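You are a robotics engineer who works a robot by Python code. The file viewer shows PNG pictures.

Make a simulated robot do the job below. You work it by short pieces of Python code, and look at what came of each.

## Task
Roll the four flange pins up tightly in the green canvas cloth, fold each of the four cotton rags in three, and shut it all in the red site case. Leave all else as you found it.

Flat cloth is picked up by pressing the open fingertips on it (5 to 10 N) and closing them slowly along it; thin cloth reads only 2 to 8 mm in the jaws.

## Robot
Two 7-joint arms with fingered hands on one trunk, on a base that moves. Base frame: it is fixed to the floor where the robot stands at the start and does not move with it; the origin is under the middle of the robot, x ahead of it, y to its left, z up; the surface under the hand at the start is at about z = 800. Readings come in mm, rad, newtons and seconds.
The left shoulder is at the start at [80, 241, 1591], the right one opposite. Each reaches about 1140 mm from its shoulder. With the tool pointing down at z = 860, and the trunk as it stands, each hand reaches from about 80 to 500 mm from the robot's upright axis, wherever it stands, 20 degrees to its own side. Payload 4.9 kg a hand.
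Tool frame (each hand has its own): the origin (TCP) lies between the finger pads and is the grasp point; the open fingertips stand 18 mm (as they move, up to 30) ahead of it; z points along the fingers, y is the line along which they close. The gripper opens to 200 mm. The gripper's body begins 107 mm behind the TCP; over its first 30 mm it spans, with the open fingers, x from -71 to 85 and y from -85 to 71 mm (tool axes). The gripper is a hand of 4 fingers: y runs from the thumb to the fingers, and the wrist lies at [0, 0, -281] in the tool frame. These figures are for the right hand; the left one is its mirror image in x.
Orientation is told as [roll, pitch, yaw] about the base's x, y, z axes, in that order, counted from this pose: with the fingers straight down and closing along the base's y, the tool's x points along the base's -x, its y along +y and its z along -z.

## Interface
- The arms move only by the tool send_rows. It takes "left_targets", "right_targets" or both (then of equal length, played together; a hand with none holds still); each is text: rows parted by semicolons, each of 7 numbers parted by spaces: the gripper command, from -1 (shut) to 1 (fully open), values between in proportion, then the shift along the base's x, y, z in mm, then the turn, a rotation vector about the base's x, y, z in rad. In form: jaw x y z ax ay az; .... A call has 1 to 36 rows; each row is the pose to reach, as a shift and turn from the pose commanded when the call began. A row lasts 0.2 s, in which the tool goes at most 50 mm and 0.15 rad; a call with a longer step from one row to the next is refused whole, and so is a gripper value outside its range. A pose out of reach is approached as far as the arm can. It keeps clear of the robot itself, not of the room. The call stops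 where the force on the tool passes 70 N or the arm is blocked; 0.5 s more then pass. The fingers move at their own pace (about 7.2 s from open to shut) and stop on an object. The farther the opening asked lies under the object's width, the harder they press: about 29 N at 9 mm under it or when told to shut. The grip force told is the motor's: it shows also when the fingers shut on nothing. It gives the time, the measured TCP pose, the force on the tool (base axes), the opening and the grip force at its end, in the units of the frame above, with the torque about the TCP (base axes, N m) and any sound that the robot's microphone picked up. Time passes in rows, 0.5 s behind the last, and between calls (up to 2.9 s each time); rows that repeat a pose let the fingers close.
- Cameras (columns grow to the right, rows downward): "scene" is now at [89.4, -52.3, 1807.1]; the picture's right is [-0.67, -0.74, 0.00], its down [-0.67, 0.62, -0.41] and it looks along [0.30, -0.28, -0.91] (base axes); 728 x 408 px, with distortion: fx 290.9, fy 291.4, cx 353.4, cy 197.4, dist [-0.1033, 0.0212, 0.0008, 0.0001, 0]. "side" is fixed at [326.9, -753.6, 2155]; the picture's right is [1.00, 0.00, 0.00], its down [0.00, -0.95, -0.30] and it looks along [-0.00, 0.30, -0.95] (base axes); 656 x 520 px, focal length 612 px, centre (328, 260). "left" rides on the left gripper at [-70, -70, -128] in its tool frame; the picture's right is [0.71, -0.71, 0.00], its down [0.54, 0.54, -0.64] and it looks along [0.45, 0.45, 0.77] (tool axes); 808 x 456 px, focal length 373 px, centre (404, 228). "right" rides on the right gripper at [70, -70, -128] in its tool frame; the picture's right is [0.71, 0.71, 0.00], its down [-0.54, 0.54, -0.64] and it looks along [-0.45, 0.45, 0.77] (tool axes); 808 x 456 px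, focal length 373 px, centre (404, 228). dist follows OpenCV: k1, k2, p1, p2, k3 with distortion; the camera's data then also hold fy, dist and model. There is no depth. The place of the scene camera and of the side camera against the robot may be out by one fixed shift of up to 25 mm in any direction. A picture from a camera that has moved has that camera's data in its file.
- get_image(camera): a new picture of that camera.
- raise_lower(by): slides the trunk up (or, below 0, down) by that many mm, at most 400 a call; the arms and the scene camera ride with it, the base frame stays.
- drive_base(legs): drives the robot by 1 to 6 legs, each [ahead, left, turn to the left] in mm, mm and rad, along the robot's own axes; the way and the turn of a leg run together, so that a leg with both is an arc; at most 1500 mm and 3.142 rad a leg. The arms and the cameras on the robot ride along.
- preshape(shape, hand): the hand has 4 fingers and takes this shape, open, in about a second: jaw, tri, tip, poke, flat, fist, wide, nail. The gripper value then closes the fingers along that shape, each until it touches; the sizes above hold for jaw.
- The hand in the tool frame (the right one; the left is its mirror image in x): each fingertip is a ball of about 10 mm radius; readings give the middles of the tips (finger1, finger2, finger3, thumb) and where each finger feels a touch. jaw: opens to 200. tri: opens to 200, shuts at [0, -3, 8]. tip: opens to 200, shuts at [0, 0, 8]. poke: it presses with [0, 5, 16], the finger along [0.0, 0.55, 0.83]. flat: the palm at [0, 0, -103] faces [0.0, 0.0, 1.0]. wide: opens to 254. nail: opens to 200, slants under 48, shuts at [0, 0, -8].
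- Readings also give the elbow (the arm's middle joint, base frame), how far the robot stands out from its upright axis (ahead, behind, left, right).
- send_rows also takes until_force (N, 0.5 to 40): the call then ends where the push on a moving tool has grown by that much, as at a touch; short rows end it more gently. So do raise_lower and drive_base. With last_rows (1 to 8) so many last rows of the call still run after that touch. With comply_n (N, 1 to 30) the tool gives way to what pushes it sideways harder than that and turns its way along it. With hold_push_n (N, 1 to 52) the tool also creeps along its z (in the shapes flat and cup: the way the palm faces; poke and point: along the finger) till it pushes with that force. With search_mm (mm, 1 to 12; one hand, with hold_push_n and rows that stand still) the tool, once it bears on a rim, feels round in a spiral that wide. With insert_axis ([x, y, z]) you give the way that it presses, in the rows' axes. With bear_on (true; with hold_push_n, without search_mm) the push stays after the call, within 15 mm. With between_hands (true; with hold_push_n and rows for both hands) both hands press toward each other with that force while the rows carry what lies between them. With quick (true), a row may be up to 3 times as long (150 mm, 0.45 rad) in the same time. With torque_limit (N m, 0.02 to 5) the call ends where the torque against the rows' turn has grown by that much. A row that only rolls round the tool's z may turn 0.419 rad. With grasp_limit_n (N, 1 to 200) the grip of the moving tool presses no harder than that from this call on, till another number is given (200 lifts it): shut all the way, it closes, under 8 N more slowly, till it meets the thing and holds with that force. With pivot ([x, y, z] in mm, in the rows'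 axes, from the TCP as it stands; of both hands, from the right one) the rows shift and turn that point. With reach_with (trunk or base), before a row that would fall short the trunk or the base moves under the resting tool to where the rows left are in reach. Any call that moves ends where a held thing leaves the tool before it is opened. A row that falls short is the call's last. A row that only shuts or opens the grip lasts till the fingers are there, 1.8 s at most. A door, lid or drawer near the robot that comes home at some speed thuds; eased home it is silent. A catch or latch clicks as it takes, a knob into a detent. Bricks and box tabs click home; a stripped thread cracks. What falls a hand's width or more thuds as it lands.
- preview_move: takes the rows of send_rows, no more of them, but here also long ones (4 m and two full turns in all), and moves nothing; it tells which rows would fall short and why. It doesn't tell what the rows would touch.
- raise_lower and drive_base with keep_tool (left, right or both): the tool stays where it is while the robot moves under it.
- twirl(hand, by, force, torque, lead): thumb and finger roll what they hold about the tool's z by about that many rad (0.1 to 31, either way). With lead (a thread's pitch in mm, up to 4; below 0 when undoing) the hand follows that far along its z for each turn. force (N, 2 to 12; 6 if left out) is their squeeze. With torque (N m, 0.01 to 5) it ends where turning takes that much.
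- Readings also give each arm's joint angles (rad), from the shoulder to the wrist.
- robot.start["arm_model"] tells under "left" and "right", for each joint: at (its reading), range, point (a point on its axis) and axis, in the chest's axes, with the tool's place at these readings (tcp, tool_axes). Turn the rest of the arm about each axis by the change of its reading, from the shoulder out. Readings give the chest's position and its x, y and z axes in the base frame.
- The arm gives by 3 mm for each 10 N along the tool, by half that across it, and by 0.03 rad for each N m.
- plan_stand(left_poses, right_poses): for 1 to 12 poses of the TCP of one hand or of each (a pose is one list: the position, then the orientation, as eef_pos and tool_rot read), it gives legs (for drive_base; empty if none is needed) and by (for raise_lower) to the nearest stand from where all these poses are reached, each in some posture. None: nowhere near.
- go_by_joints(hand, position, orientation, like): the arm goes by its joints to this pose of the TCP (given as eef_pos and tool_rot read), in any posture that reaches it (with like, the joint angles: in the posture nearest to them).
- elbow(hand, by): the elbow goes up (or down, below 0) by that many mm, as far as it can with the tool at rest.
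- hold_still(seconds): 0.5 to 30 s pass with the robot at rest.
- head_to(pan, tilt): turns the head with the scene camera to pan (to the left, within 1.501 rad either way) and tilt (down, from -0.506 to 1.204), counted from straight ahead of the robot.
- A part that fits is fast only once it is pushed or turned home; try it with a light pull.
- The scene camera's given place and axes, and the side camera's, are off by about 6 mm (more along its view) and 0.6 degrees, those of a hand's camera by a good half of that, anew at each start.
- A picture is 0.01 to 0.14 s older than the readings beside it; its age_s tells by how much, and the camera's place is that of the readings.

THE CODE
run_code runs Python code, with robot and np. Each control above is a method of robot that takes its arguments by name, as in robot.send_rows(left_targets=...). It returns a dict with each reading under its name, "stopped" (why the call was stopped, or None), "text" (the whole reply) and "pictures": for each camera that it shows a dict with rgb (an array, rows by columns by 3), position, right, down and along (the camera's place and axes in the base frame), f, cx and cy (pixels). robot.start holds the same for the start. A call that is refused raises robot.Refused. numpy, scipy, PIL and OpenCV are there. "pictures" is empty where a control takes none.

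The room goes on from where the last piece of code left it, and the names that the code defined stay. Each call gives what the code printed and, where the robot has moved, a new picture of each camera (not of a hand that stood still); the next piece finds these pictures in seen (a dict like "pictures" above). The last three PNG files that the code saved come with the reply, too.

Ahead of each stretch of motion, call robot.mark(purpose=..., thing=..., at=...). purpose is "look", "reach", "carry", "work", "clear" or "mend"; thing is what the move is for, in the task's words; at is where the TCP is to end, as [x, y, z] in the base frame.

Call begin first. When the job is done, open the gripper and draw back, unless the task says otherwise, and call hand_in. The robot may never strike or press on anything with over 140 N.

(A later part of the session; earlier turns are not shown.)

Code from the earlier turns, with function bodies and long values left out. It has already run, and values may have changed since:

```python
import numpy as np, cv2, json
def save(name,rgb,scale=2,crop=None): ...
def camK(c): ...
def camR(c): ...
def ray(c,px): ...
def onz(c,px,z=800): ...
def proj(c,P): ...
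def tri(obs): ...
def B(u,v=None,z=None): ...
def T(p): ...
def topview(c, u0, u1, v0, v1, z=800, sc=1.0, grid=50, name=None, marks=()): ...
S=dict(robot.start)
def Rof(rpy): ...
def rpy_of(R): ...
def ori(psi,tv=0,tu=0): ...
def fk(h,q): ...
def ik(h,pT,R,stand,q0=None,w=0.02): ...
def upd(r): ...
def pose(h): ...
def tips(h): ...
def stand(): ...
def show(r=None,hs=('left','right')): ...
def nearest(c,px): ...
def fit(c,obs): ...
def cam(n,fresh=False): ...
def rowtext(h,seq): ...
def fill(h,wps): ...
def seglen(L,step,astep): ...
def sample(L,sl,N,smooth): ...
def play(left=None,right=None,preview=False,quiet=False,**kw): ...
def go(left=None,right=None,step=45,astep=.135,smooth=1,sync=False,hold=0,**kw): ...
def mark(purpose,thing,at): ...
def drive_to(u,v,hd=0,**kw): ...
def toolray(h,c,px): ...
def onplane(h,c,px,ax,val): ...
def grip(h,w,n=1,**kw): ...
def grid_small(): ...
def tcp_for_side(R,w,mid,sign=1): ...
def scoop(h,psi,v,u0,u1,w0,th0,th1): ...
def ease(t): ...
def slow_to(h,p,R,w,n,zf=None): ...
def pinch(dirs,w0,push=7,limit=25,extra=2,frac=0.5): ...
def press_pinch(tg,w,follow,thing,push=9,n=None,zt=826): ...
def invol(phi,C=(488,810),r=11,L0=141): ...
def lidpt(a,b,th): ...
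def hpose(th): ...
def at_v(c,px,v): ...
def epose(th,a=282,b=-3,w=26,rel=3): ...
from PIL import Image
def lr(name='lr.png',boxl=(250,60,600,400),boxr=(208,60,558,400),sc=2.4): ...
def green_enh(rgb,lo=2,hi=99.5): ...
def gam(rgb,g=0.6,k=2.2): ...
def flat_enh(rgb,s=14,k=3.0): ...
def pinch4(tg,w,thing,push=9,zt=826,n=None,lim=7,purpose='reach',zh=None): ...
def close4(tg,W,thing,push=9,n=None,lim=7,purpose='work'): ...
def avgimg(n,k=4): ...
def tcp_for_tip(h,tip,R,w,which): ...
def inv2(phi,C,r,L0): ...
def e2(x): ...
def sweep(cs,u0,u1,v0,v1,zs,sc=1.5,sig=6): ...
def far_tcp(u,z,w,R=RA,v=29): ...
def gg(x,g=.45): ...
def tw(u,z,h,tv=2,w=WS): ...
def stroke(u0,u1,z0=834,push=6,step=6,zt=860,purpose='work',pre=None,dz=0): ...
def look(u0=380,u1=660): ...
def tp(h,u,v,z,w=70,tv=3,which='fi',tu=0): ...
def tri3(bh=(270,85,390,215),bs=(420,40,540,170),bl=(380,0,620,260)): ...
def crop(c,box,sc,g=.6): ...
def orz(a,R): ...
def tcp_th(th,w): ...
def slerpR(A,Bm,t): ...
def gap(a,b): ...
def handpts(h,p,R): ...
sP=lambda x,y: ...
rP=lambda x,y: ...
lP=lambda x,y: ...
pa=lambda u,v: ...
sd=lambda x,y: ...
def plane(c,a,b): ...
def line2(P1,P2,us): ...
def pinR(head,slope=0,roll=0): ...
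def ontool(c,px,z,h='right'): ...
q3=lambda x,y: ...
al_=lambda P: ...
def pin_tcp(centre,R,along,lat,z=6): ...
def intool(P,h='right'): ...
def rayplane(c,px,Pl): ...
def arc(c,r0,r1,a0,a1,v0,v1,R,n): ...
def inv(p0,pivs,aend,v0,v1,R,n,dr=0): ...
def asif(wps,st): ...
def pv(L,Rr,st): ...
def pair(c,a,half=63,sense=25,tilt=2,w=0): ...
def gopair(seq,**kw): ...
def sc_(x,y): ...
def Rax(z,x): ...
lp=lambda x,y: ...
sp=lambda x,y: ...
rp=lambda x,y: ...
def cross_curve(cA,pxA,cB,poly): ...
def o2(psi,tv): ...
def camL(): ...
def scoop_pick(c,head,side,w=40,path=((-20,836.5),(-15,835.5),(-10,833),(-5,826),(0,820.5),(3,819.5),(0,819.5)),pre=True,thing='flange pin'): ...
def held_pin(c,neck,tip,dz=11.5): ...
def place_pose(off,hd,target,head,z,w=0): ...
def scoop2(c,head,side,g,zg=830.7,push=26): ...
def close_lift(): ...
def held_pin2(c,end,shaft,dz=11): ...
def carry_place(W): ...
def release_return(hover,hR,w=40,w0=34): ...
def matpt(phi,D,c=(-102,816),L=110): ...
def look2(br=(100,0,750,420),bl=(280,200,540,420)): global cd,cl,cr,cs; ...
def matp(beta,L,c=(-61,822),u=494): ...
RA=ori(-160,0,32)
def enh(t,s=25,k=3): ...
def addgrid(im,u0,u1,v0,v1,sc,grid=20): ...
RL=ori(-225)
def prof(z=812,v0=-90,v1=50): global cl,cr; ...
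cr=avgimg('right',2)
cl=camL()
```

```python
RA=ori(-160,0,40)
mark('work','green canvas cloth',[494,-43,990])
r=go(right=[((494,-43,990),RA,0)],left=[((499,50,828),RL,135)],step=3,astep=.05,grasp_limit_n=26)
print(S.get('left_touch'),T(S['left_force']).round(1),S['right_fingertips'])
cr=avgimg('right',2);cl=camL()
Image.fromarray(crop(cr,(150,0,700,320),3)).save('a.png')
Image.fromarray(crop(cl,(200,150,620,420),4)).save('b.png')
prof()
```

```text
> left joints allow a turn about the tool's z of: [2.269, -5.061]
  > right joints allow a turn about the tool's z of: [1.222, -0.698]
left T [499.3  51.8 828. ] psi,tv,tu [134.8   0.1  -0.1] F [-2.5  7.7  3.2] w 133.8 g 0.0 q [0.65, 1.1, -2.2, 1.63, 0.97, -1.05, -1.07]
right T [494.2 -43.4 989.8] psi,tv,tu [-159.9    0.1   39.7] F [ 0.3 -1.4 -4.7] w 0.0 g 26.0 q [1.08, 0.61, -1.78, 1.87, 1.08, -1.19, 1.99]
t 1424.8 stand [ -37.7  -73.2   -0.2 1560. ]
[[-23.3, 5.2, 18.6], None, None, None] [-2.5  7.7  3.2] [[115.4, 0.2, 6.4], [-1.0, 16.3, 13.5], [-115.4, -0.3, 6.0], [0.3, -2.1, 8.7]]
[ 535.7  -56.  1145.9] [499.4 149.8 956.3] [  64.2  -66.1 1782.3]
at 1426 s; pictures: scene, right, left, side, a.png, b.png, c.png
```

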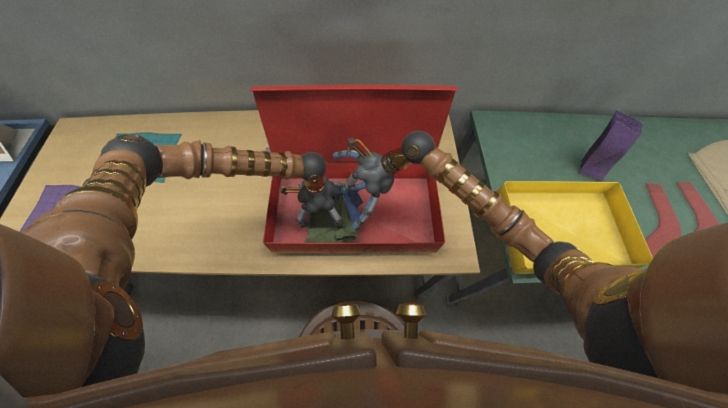

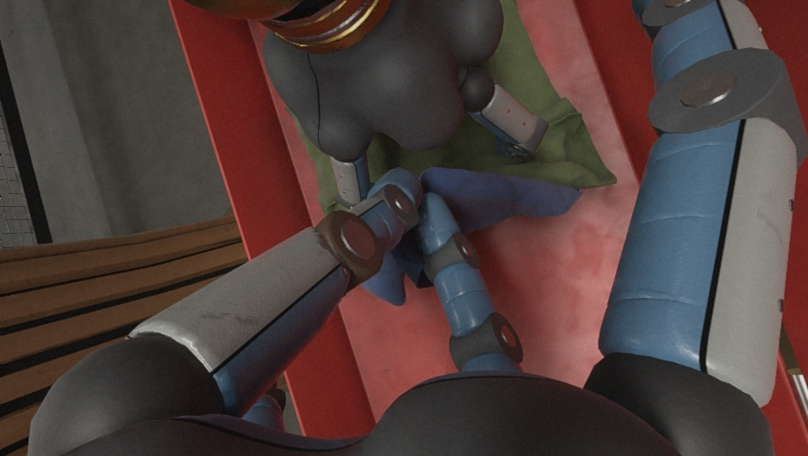

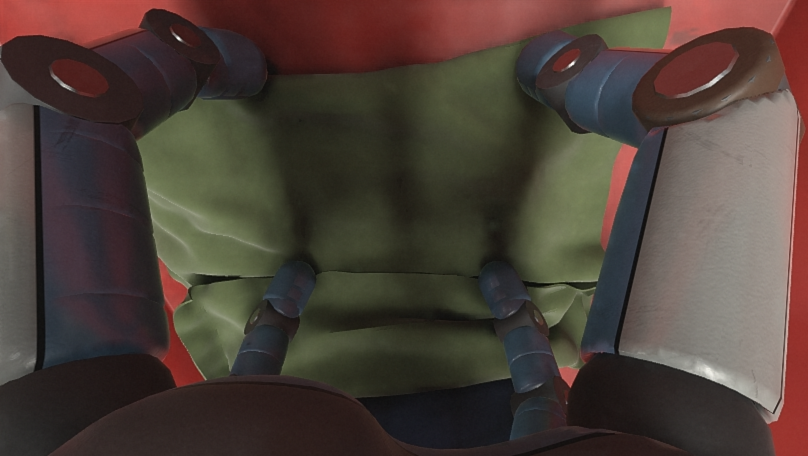

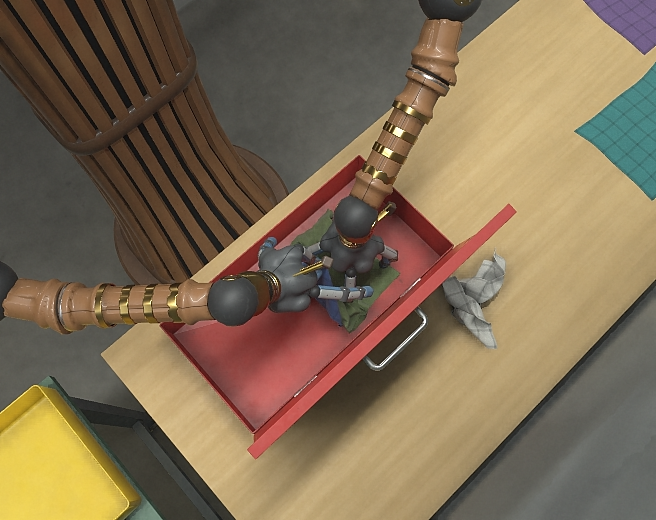

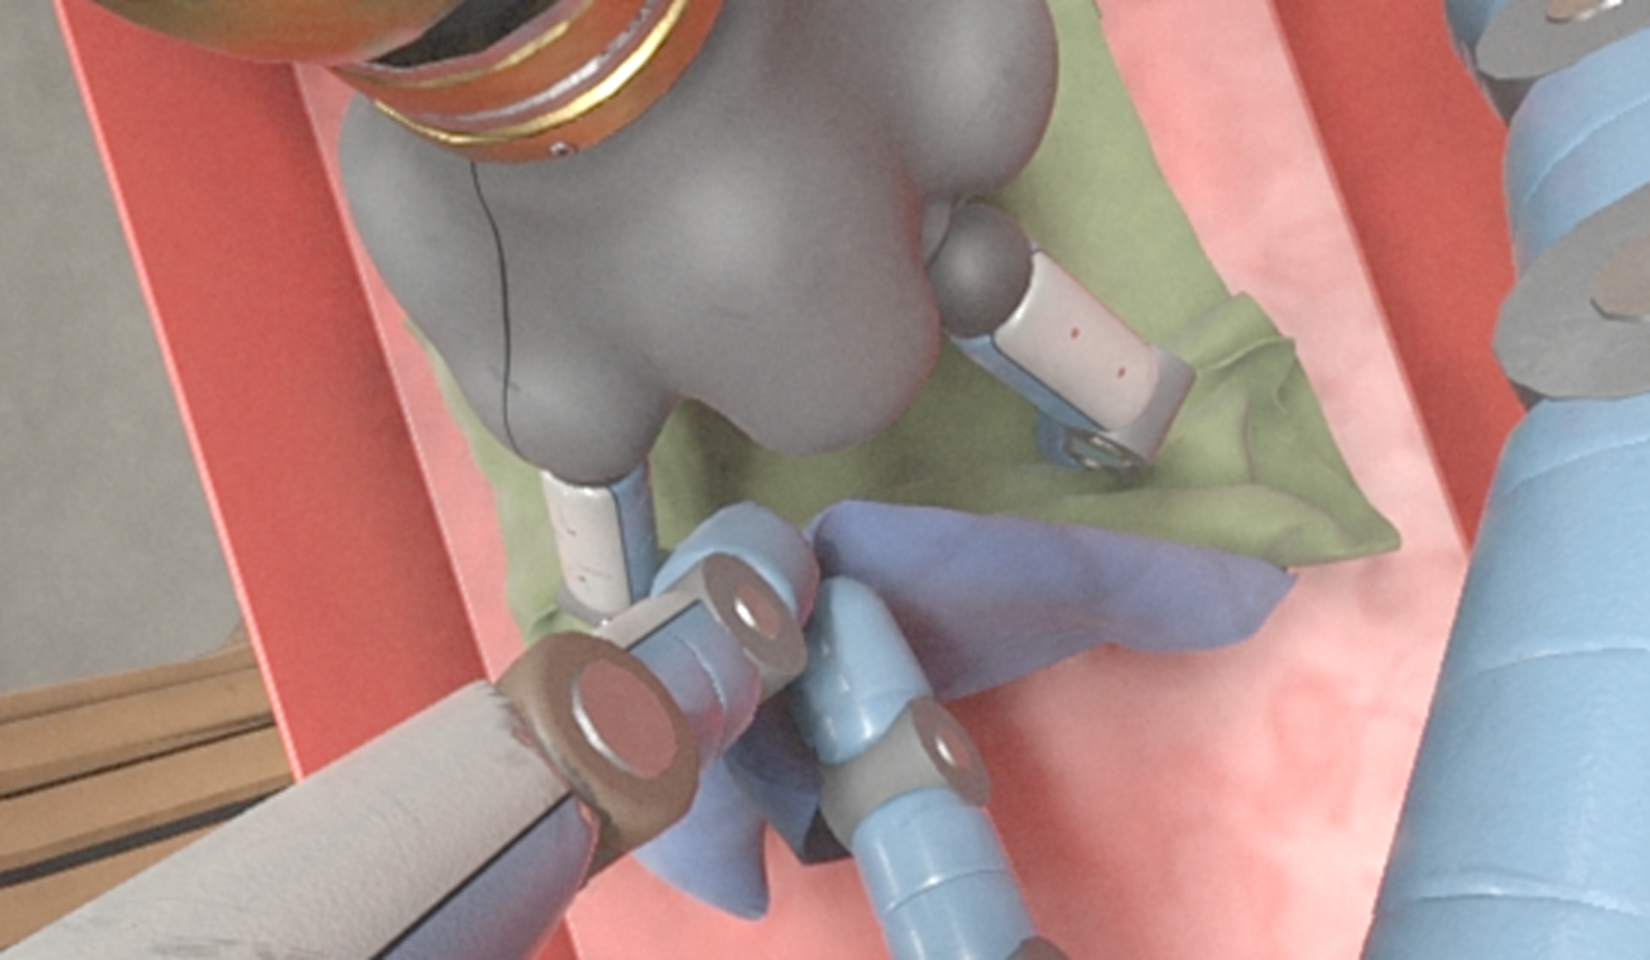

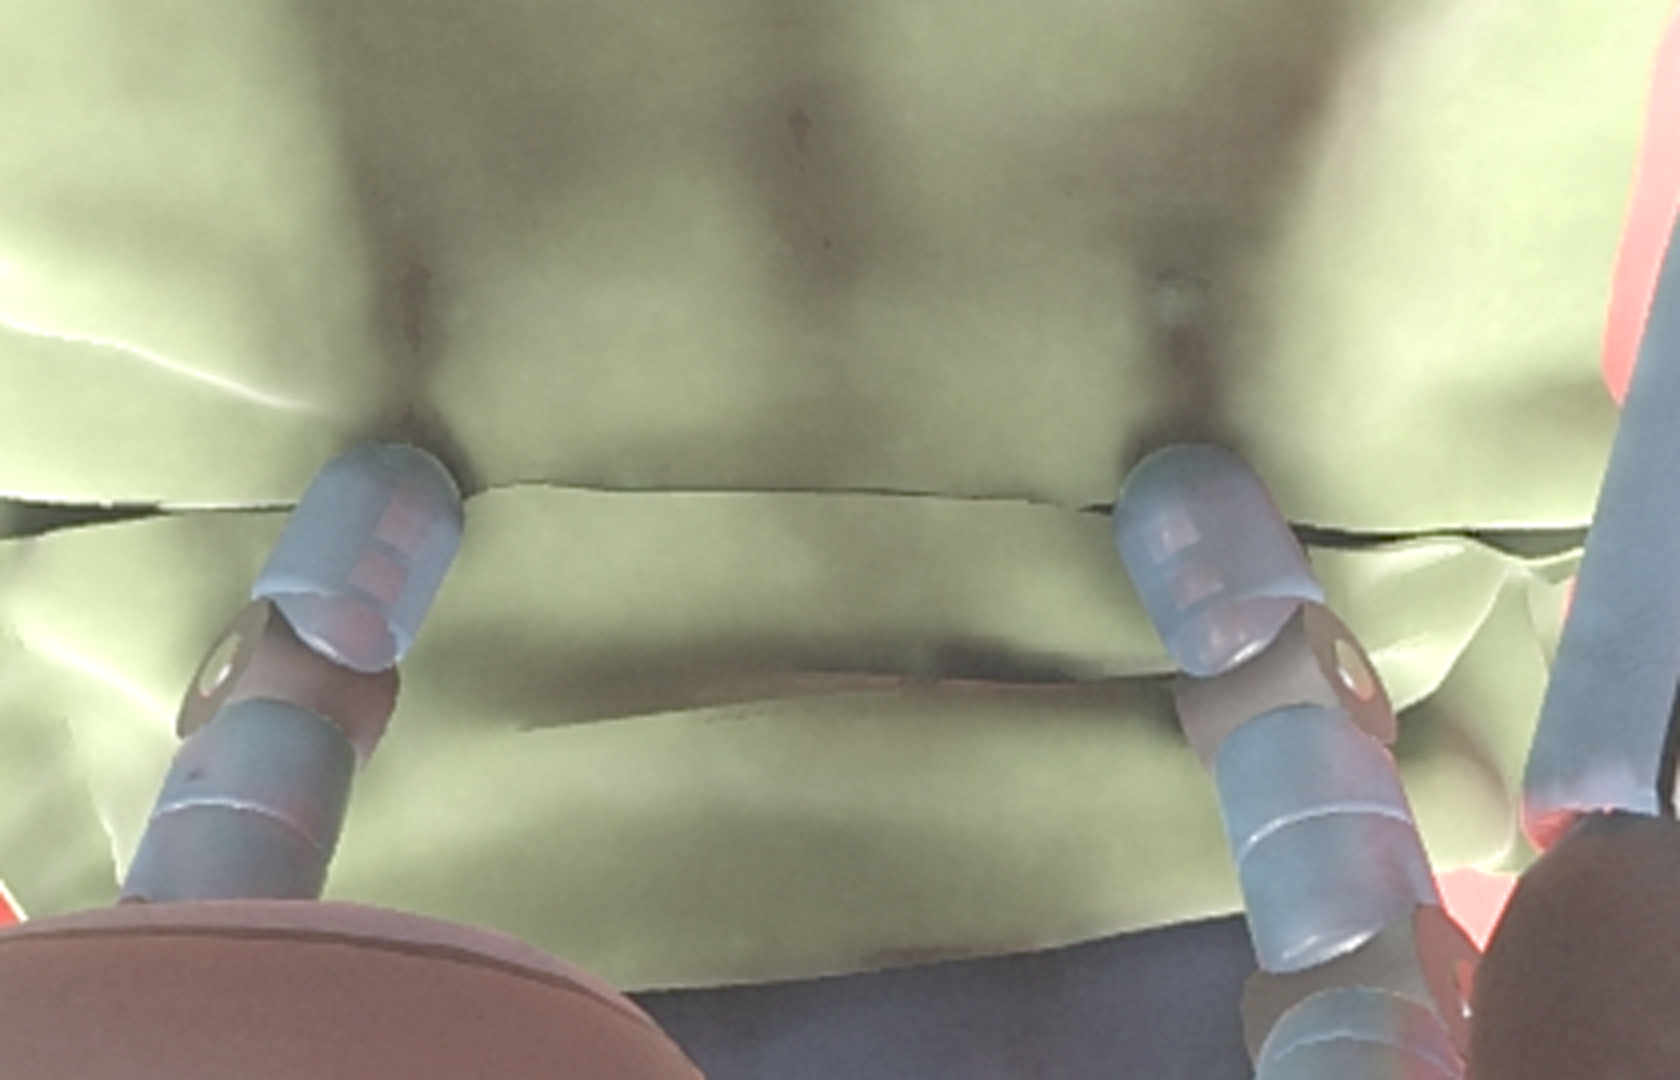

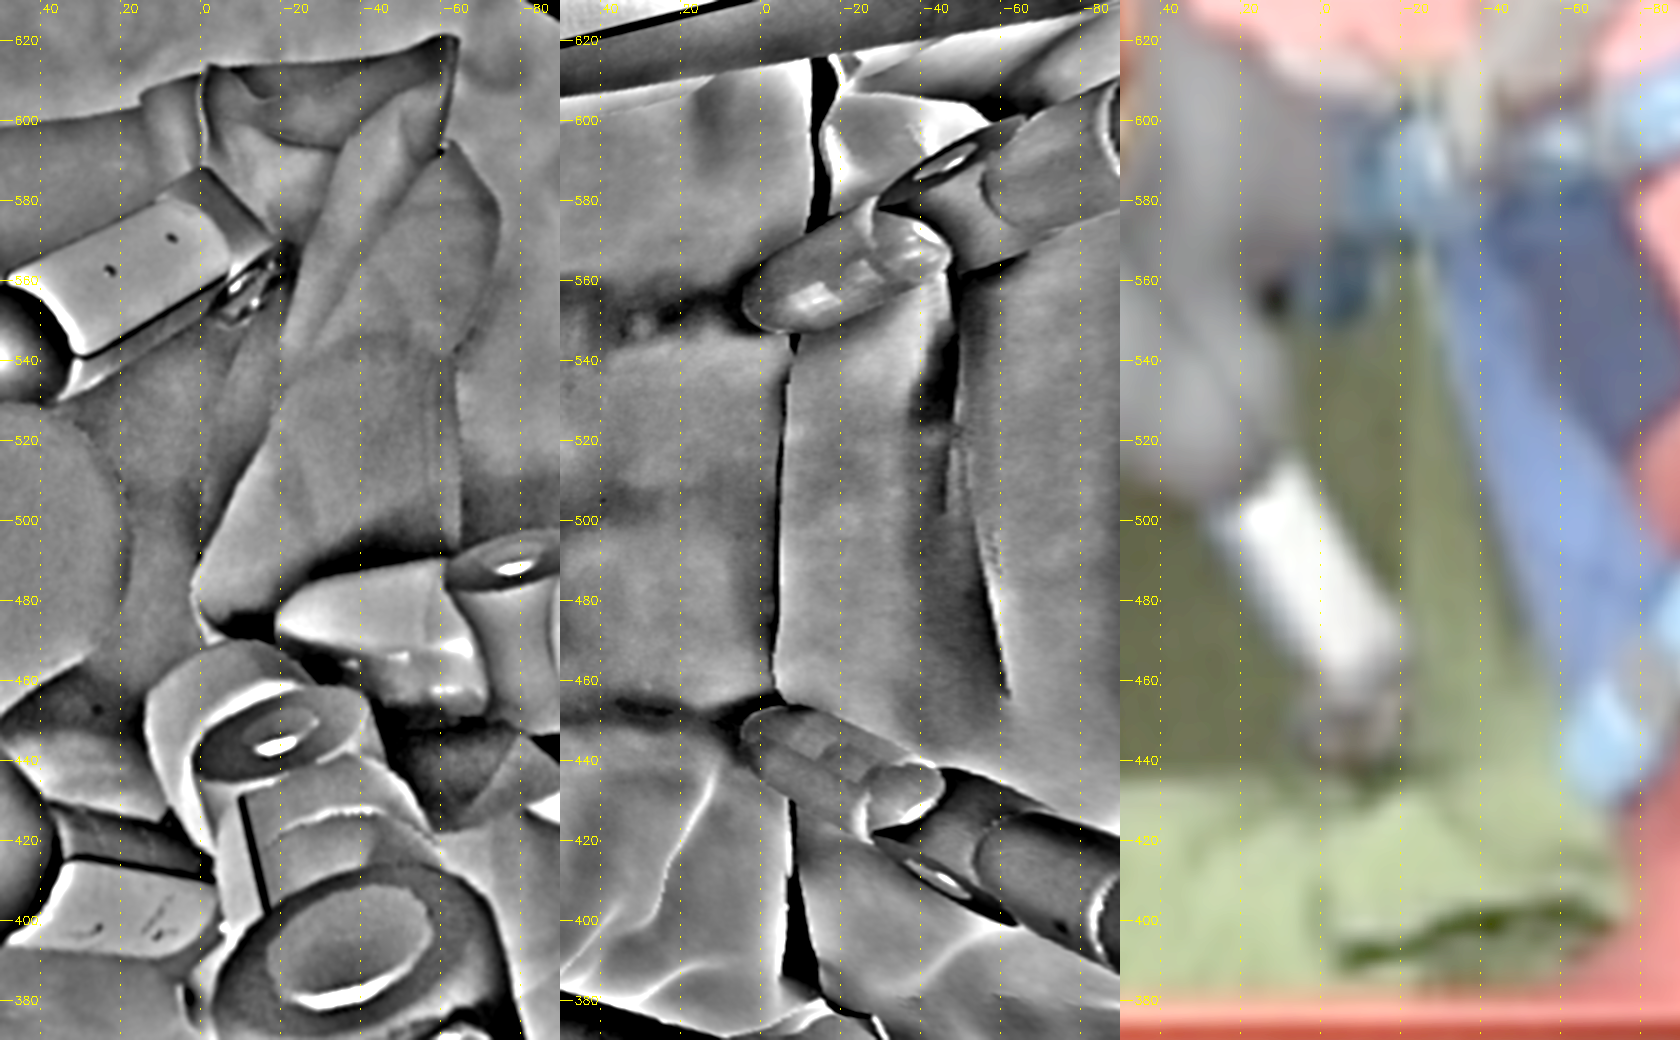

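```python
mark('work','green canvas cloth',[494,-38,1002])
r=go(right=[((494,-38,1002),RA,0)],left=[((499,56,828),RL,135)],step=4)
print(S.get('left_touch'),T(S['left_force']).round(1),S['right_fingertips'])
cr=avgimg('right',2);cl=camL()
Image.fromarray(crop(cr,(150,0,700,320),3)).save('a.png')
Image.fromarray(crop(cl,(150,180,620,440),4)).save('b.png')
prof()
```

```text
> left joints allow a turn about the tool's z of: [2.269, -5.061]
  > right joints allow a turn about the tool's z of: [1.222, -0.698]
left T [499.2  54.7 828.2] psi,tv,tu [134.9   0.   -0.2] F [-2.1  5.5  2.3] w 135.2 g 0.0 q [0.66, 1.1, -2.2, 1.63, 0.97, -1.05, -1.07]
right T [ 493.8  -38.  1001.8] psi,tv,tu [-160.     0.2   40. ] F [ 0.  -1.6 -5. ] w 0.0 g 25.6 q [1.06, 0.62, -1.76, 1.89, 1.08, -1.2, 2.01]
t 1427.6 stand [ -37.7  -73.2   -0.2 1560.8]
[[-23.3, 5.2, 18.6], None, None, None] [-2.1  5.5  2.3] [[115.4, 0.2, 6.4], [-1.0, 16.3, 13.5], [-115.4, -0.3, 6.0], [0.3, -2.1, 8.7]]
[ 535.6  -51.6 1157.8] [498.8 152.5 956.1] [  64.5  -66.7 1783. ]
at 1428 s; pictures: scene, right, side, a.png, b.png, c.png
```

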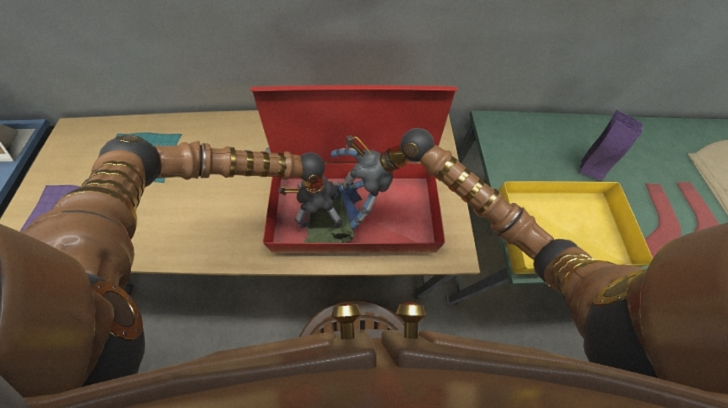

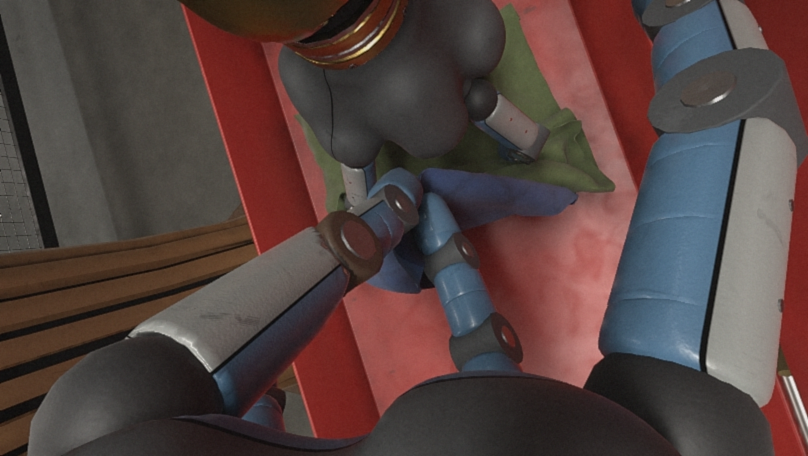

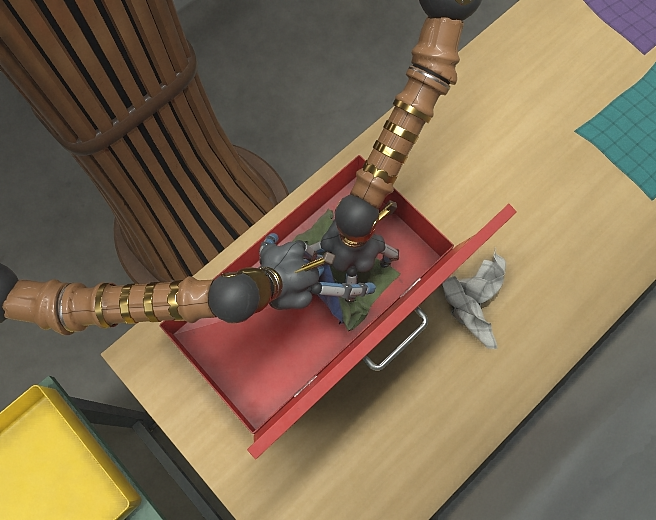

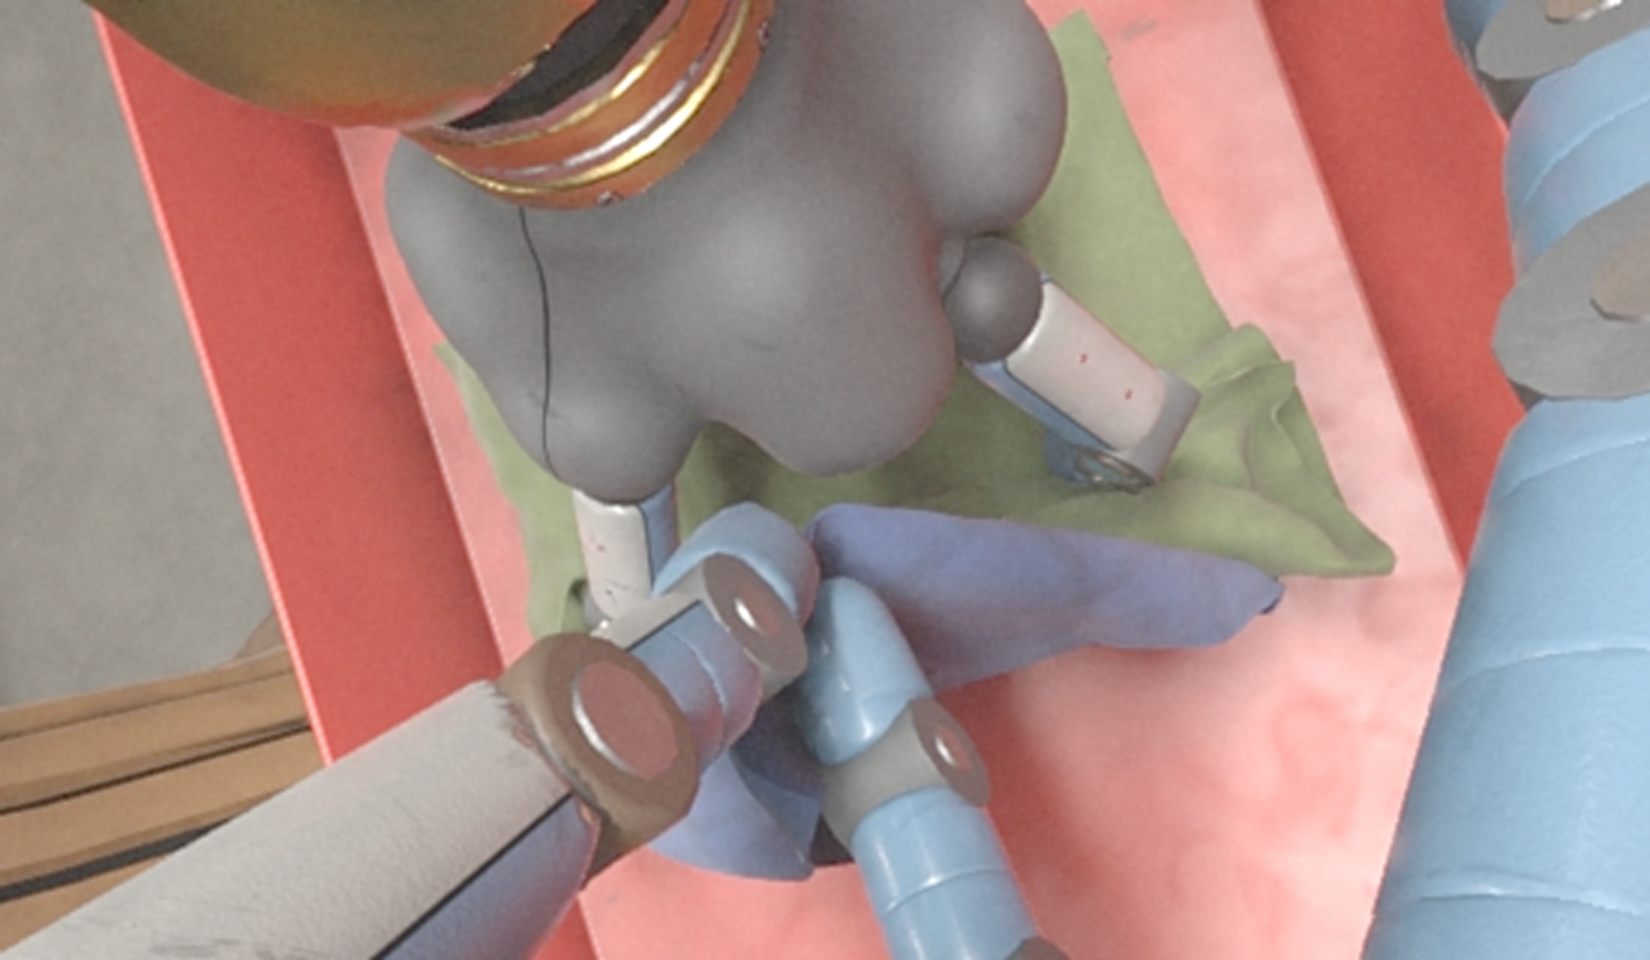

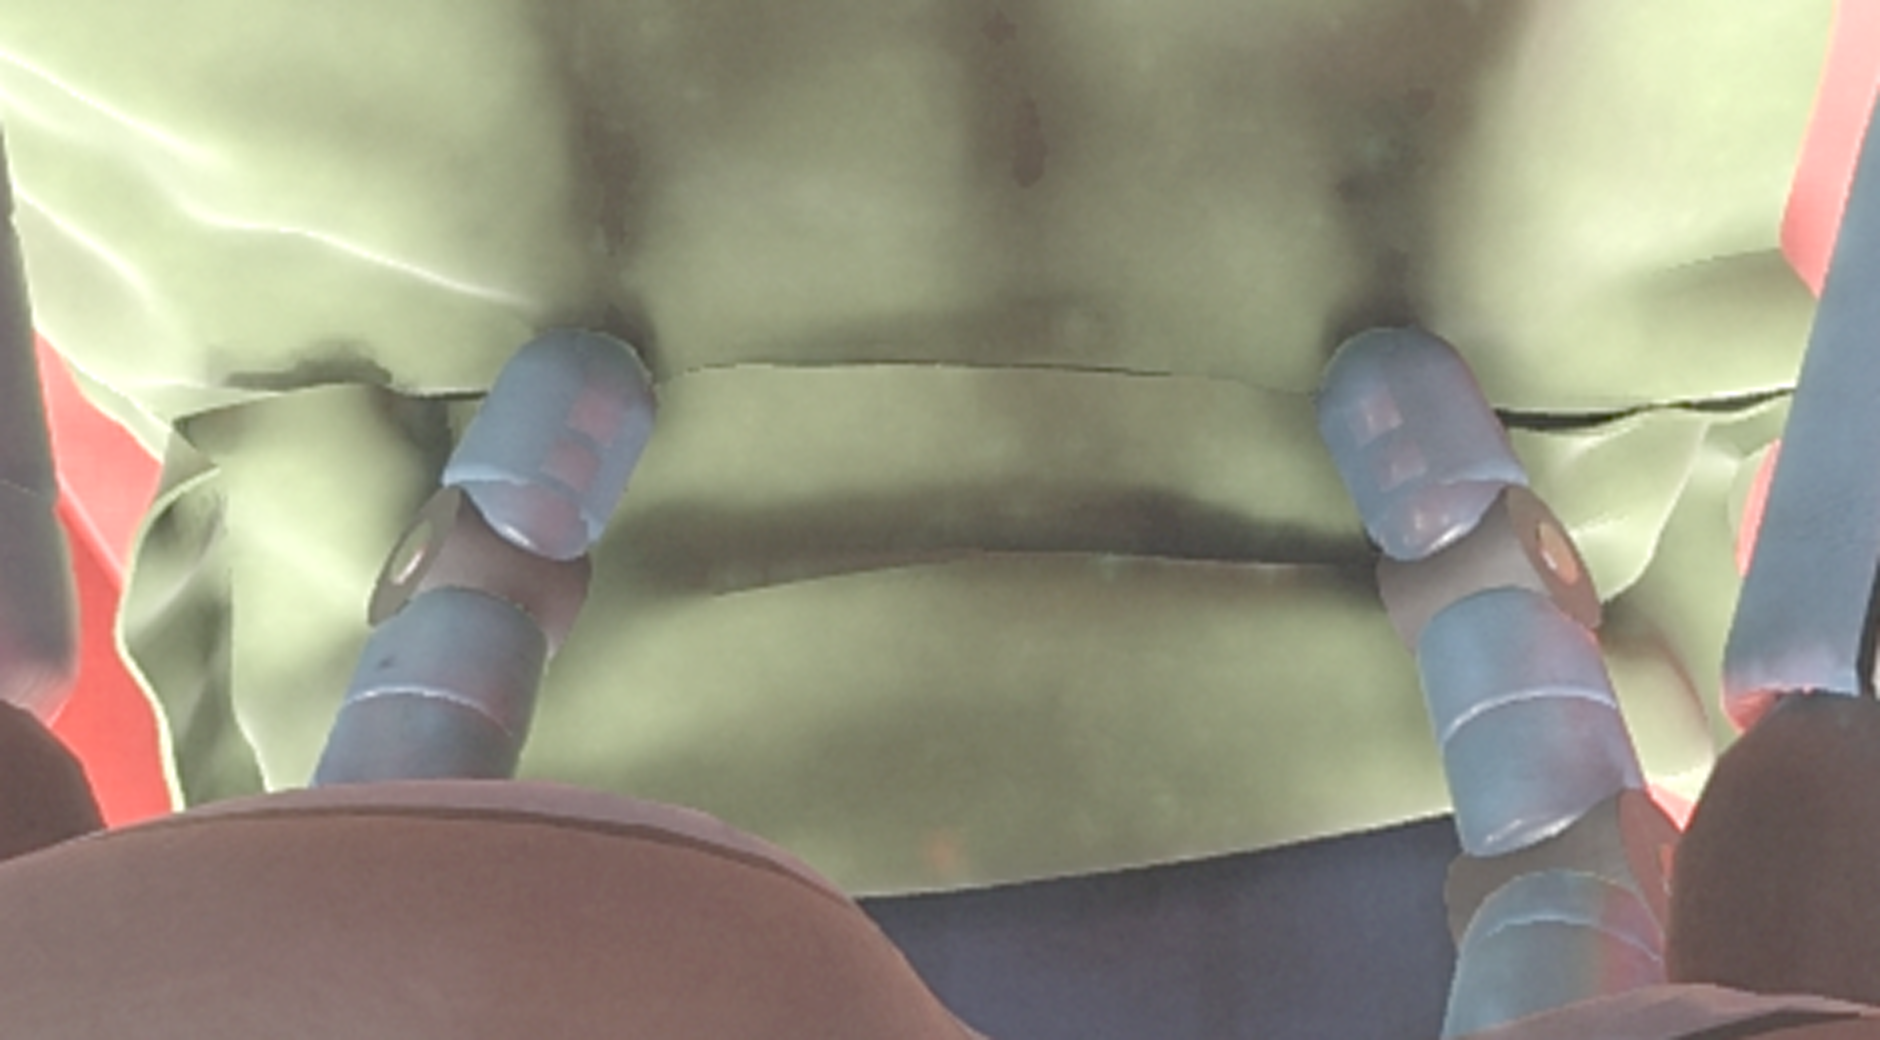

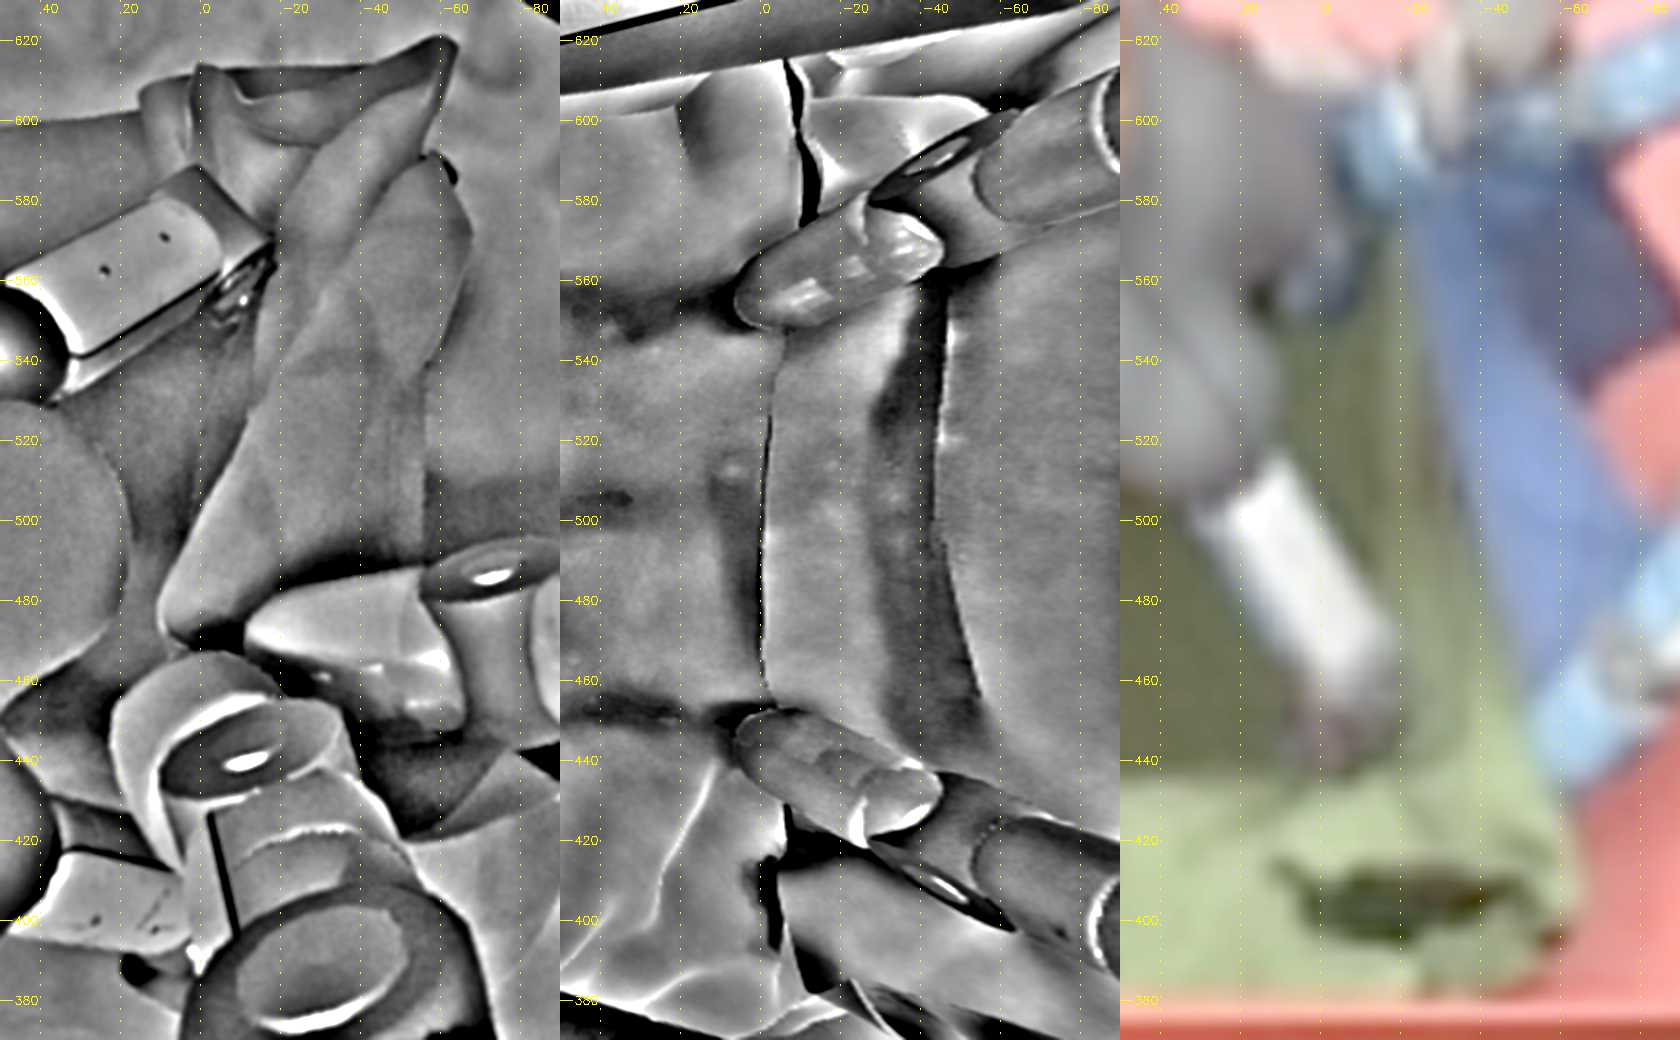

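```python
mark('work','green canvas cloth',[494,-33,1012])
r=go(right=[((494,-33,1012),RA,0)],step=4)
print(S.get('left_touch'),T(S['left_force']).round(1),S['right_fingertips'])
cr=avgimg('right',2);cl=camL()
Image.fromarray(crop(cl,(150,180,620,450),4)).save('b.png')
prof()
```

```text
> right joints allow a turn about the tool's z of: [1.222, -0.698]
right T [ 494.1  -32.6 1012.6] psi,tv,tu [-159.9    0.1   40. ] F [ 0.5 -0.3 -6.1] w 0.0 g 26.0 q [1.04, 0.62, -1.74, 1.9, 1.08, -1.21, 2.04]
t 1429.5 stand [ -37.7  -73.2   -0.2 1560.8]
[[-23.3, 5.2, 18.6], None, None, None] [-2.   6.5  3.1] [[115.4, 0.2, 6.4], [-1.0, 16.3, 13.5], [-115.4, -0.3, 6.0], [0.3, -2.1, 8.7]]
[ 536.1  -46.  1168.4] [499.  153.4 956.1] [  64.6  -66.4 1783. ]
at 1430 s; pictures: scene, right, side, b.png, c.png
```

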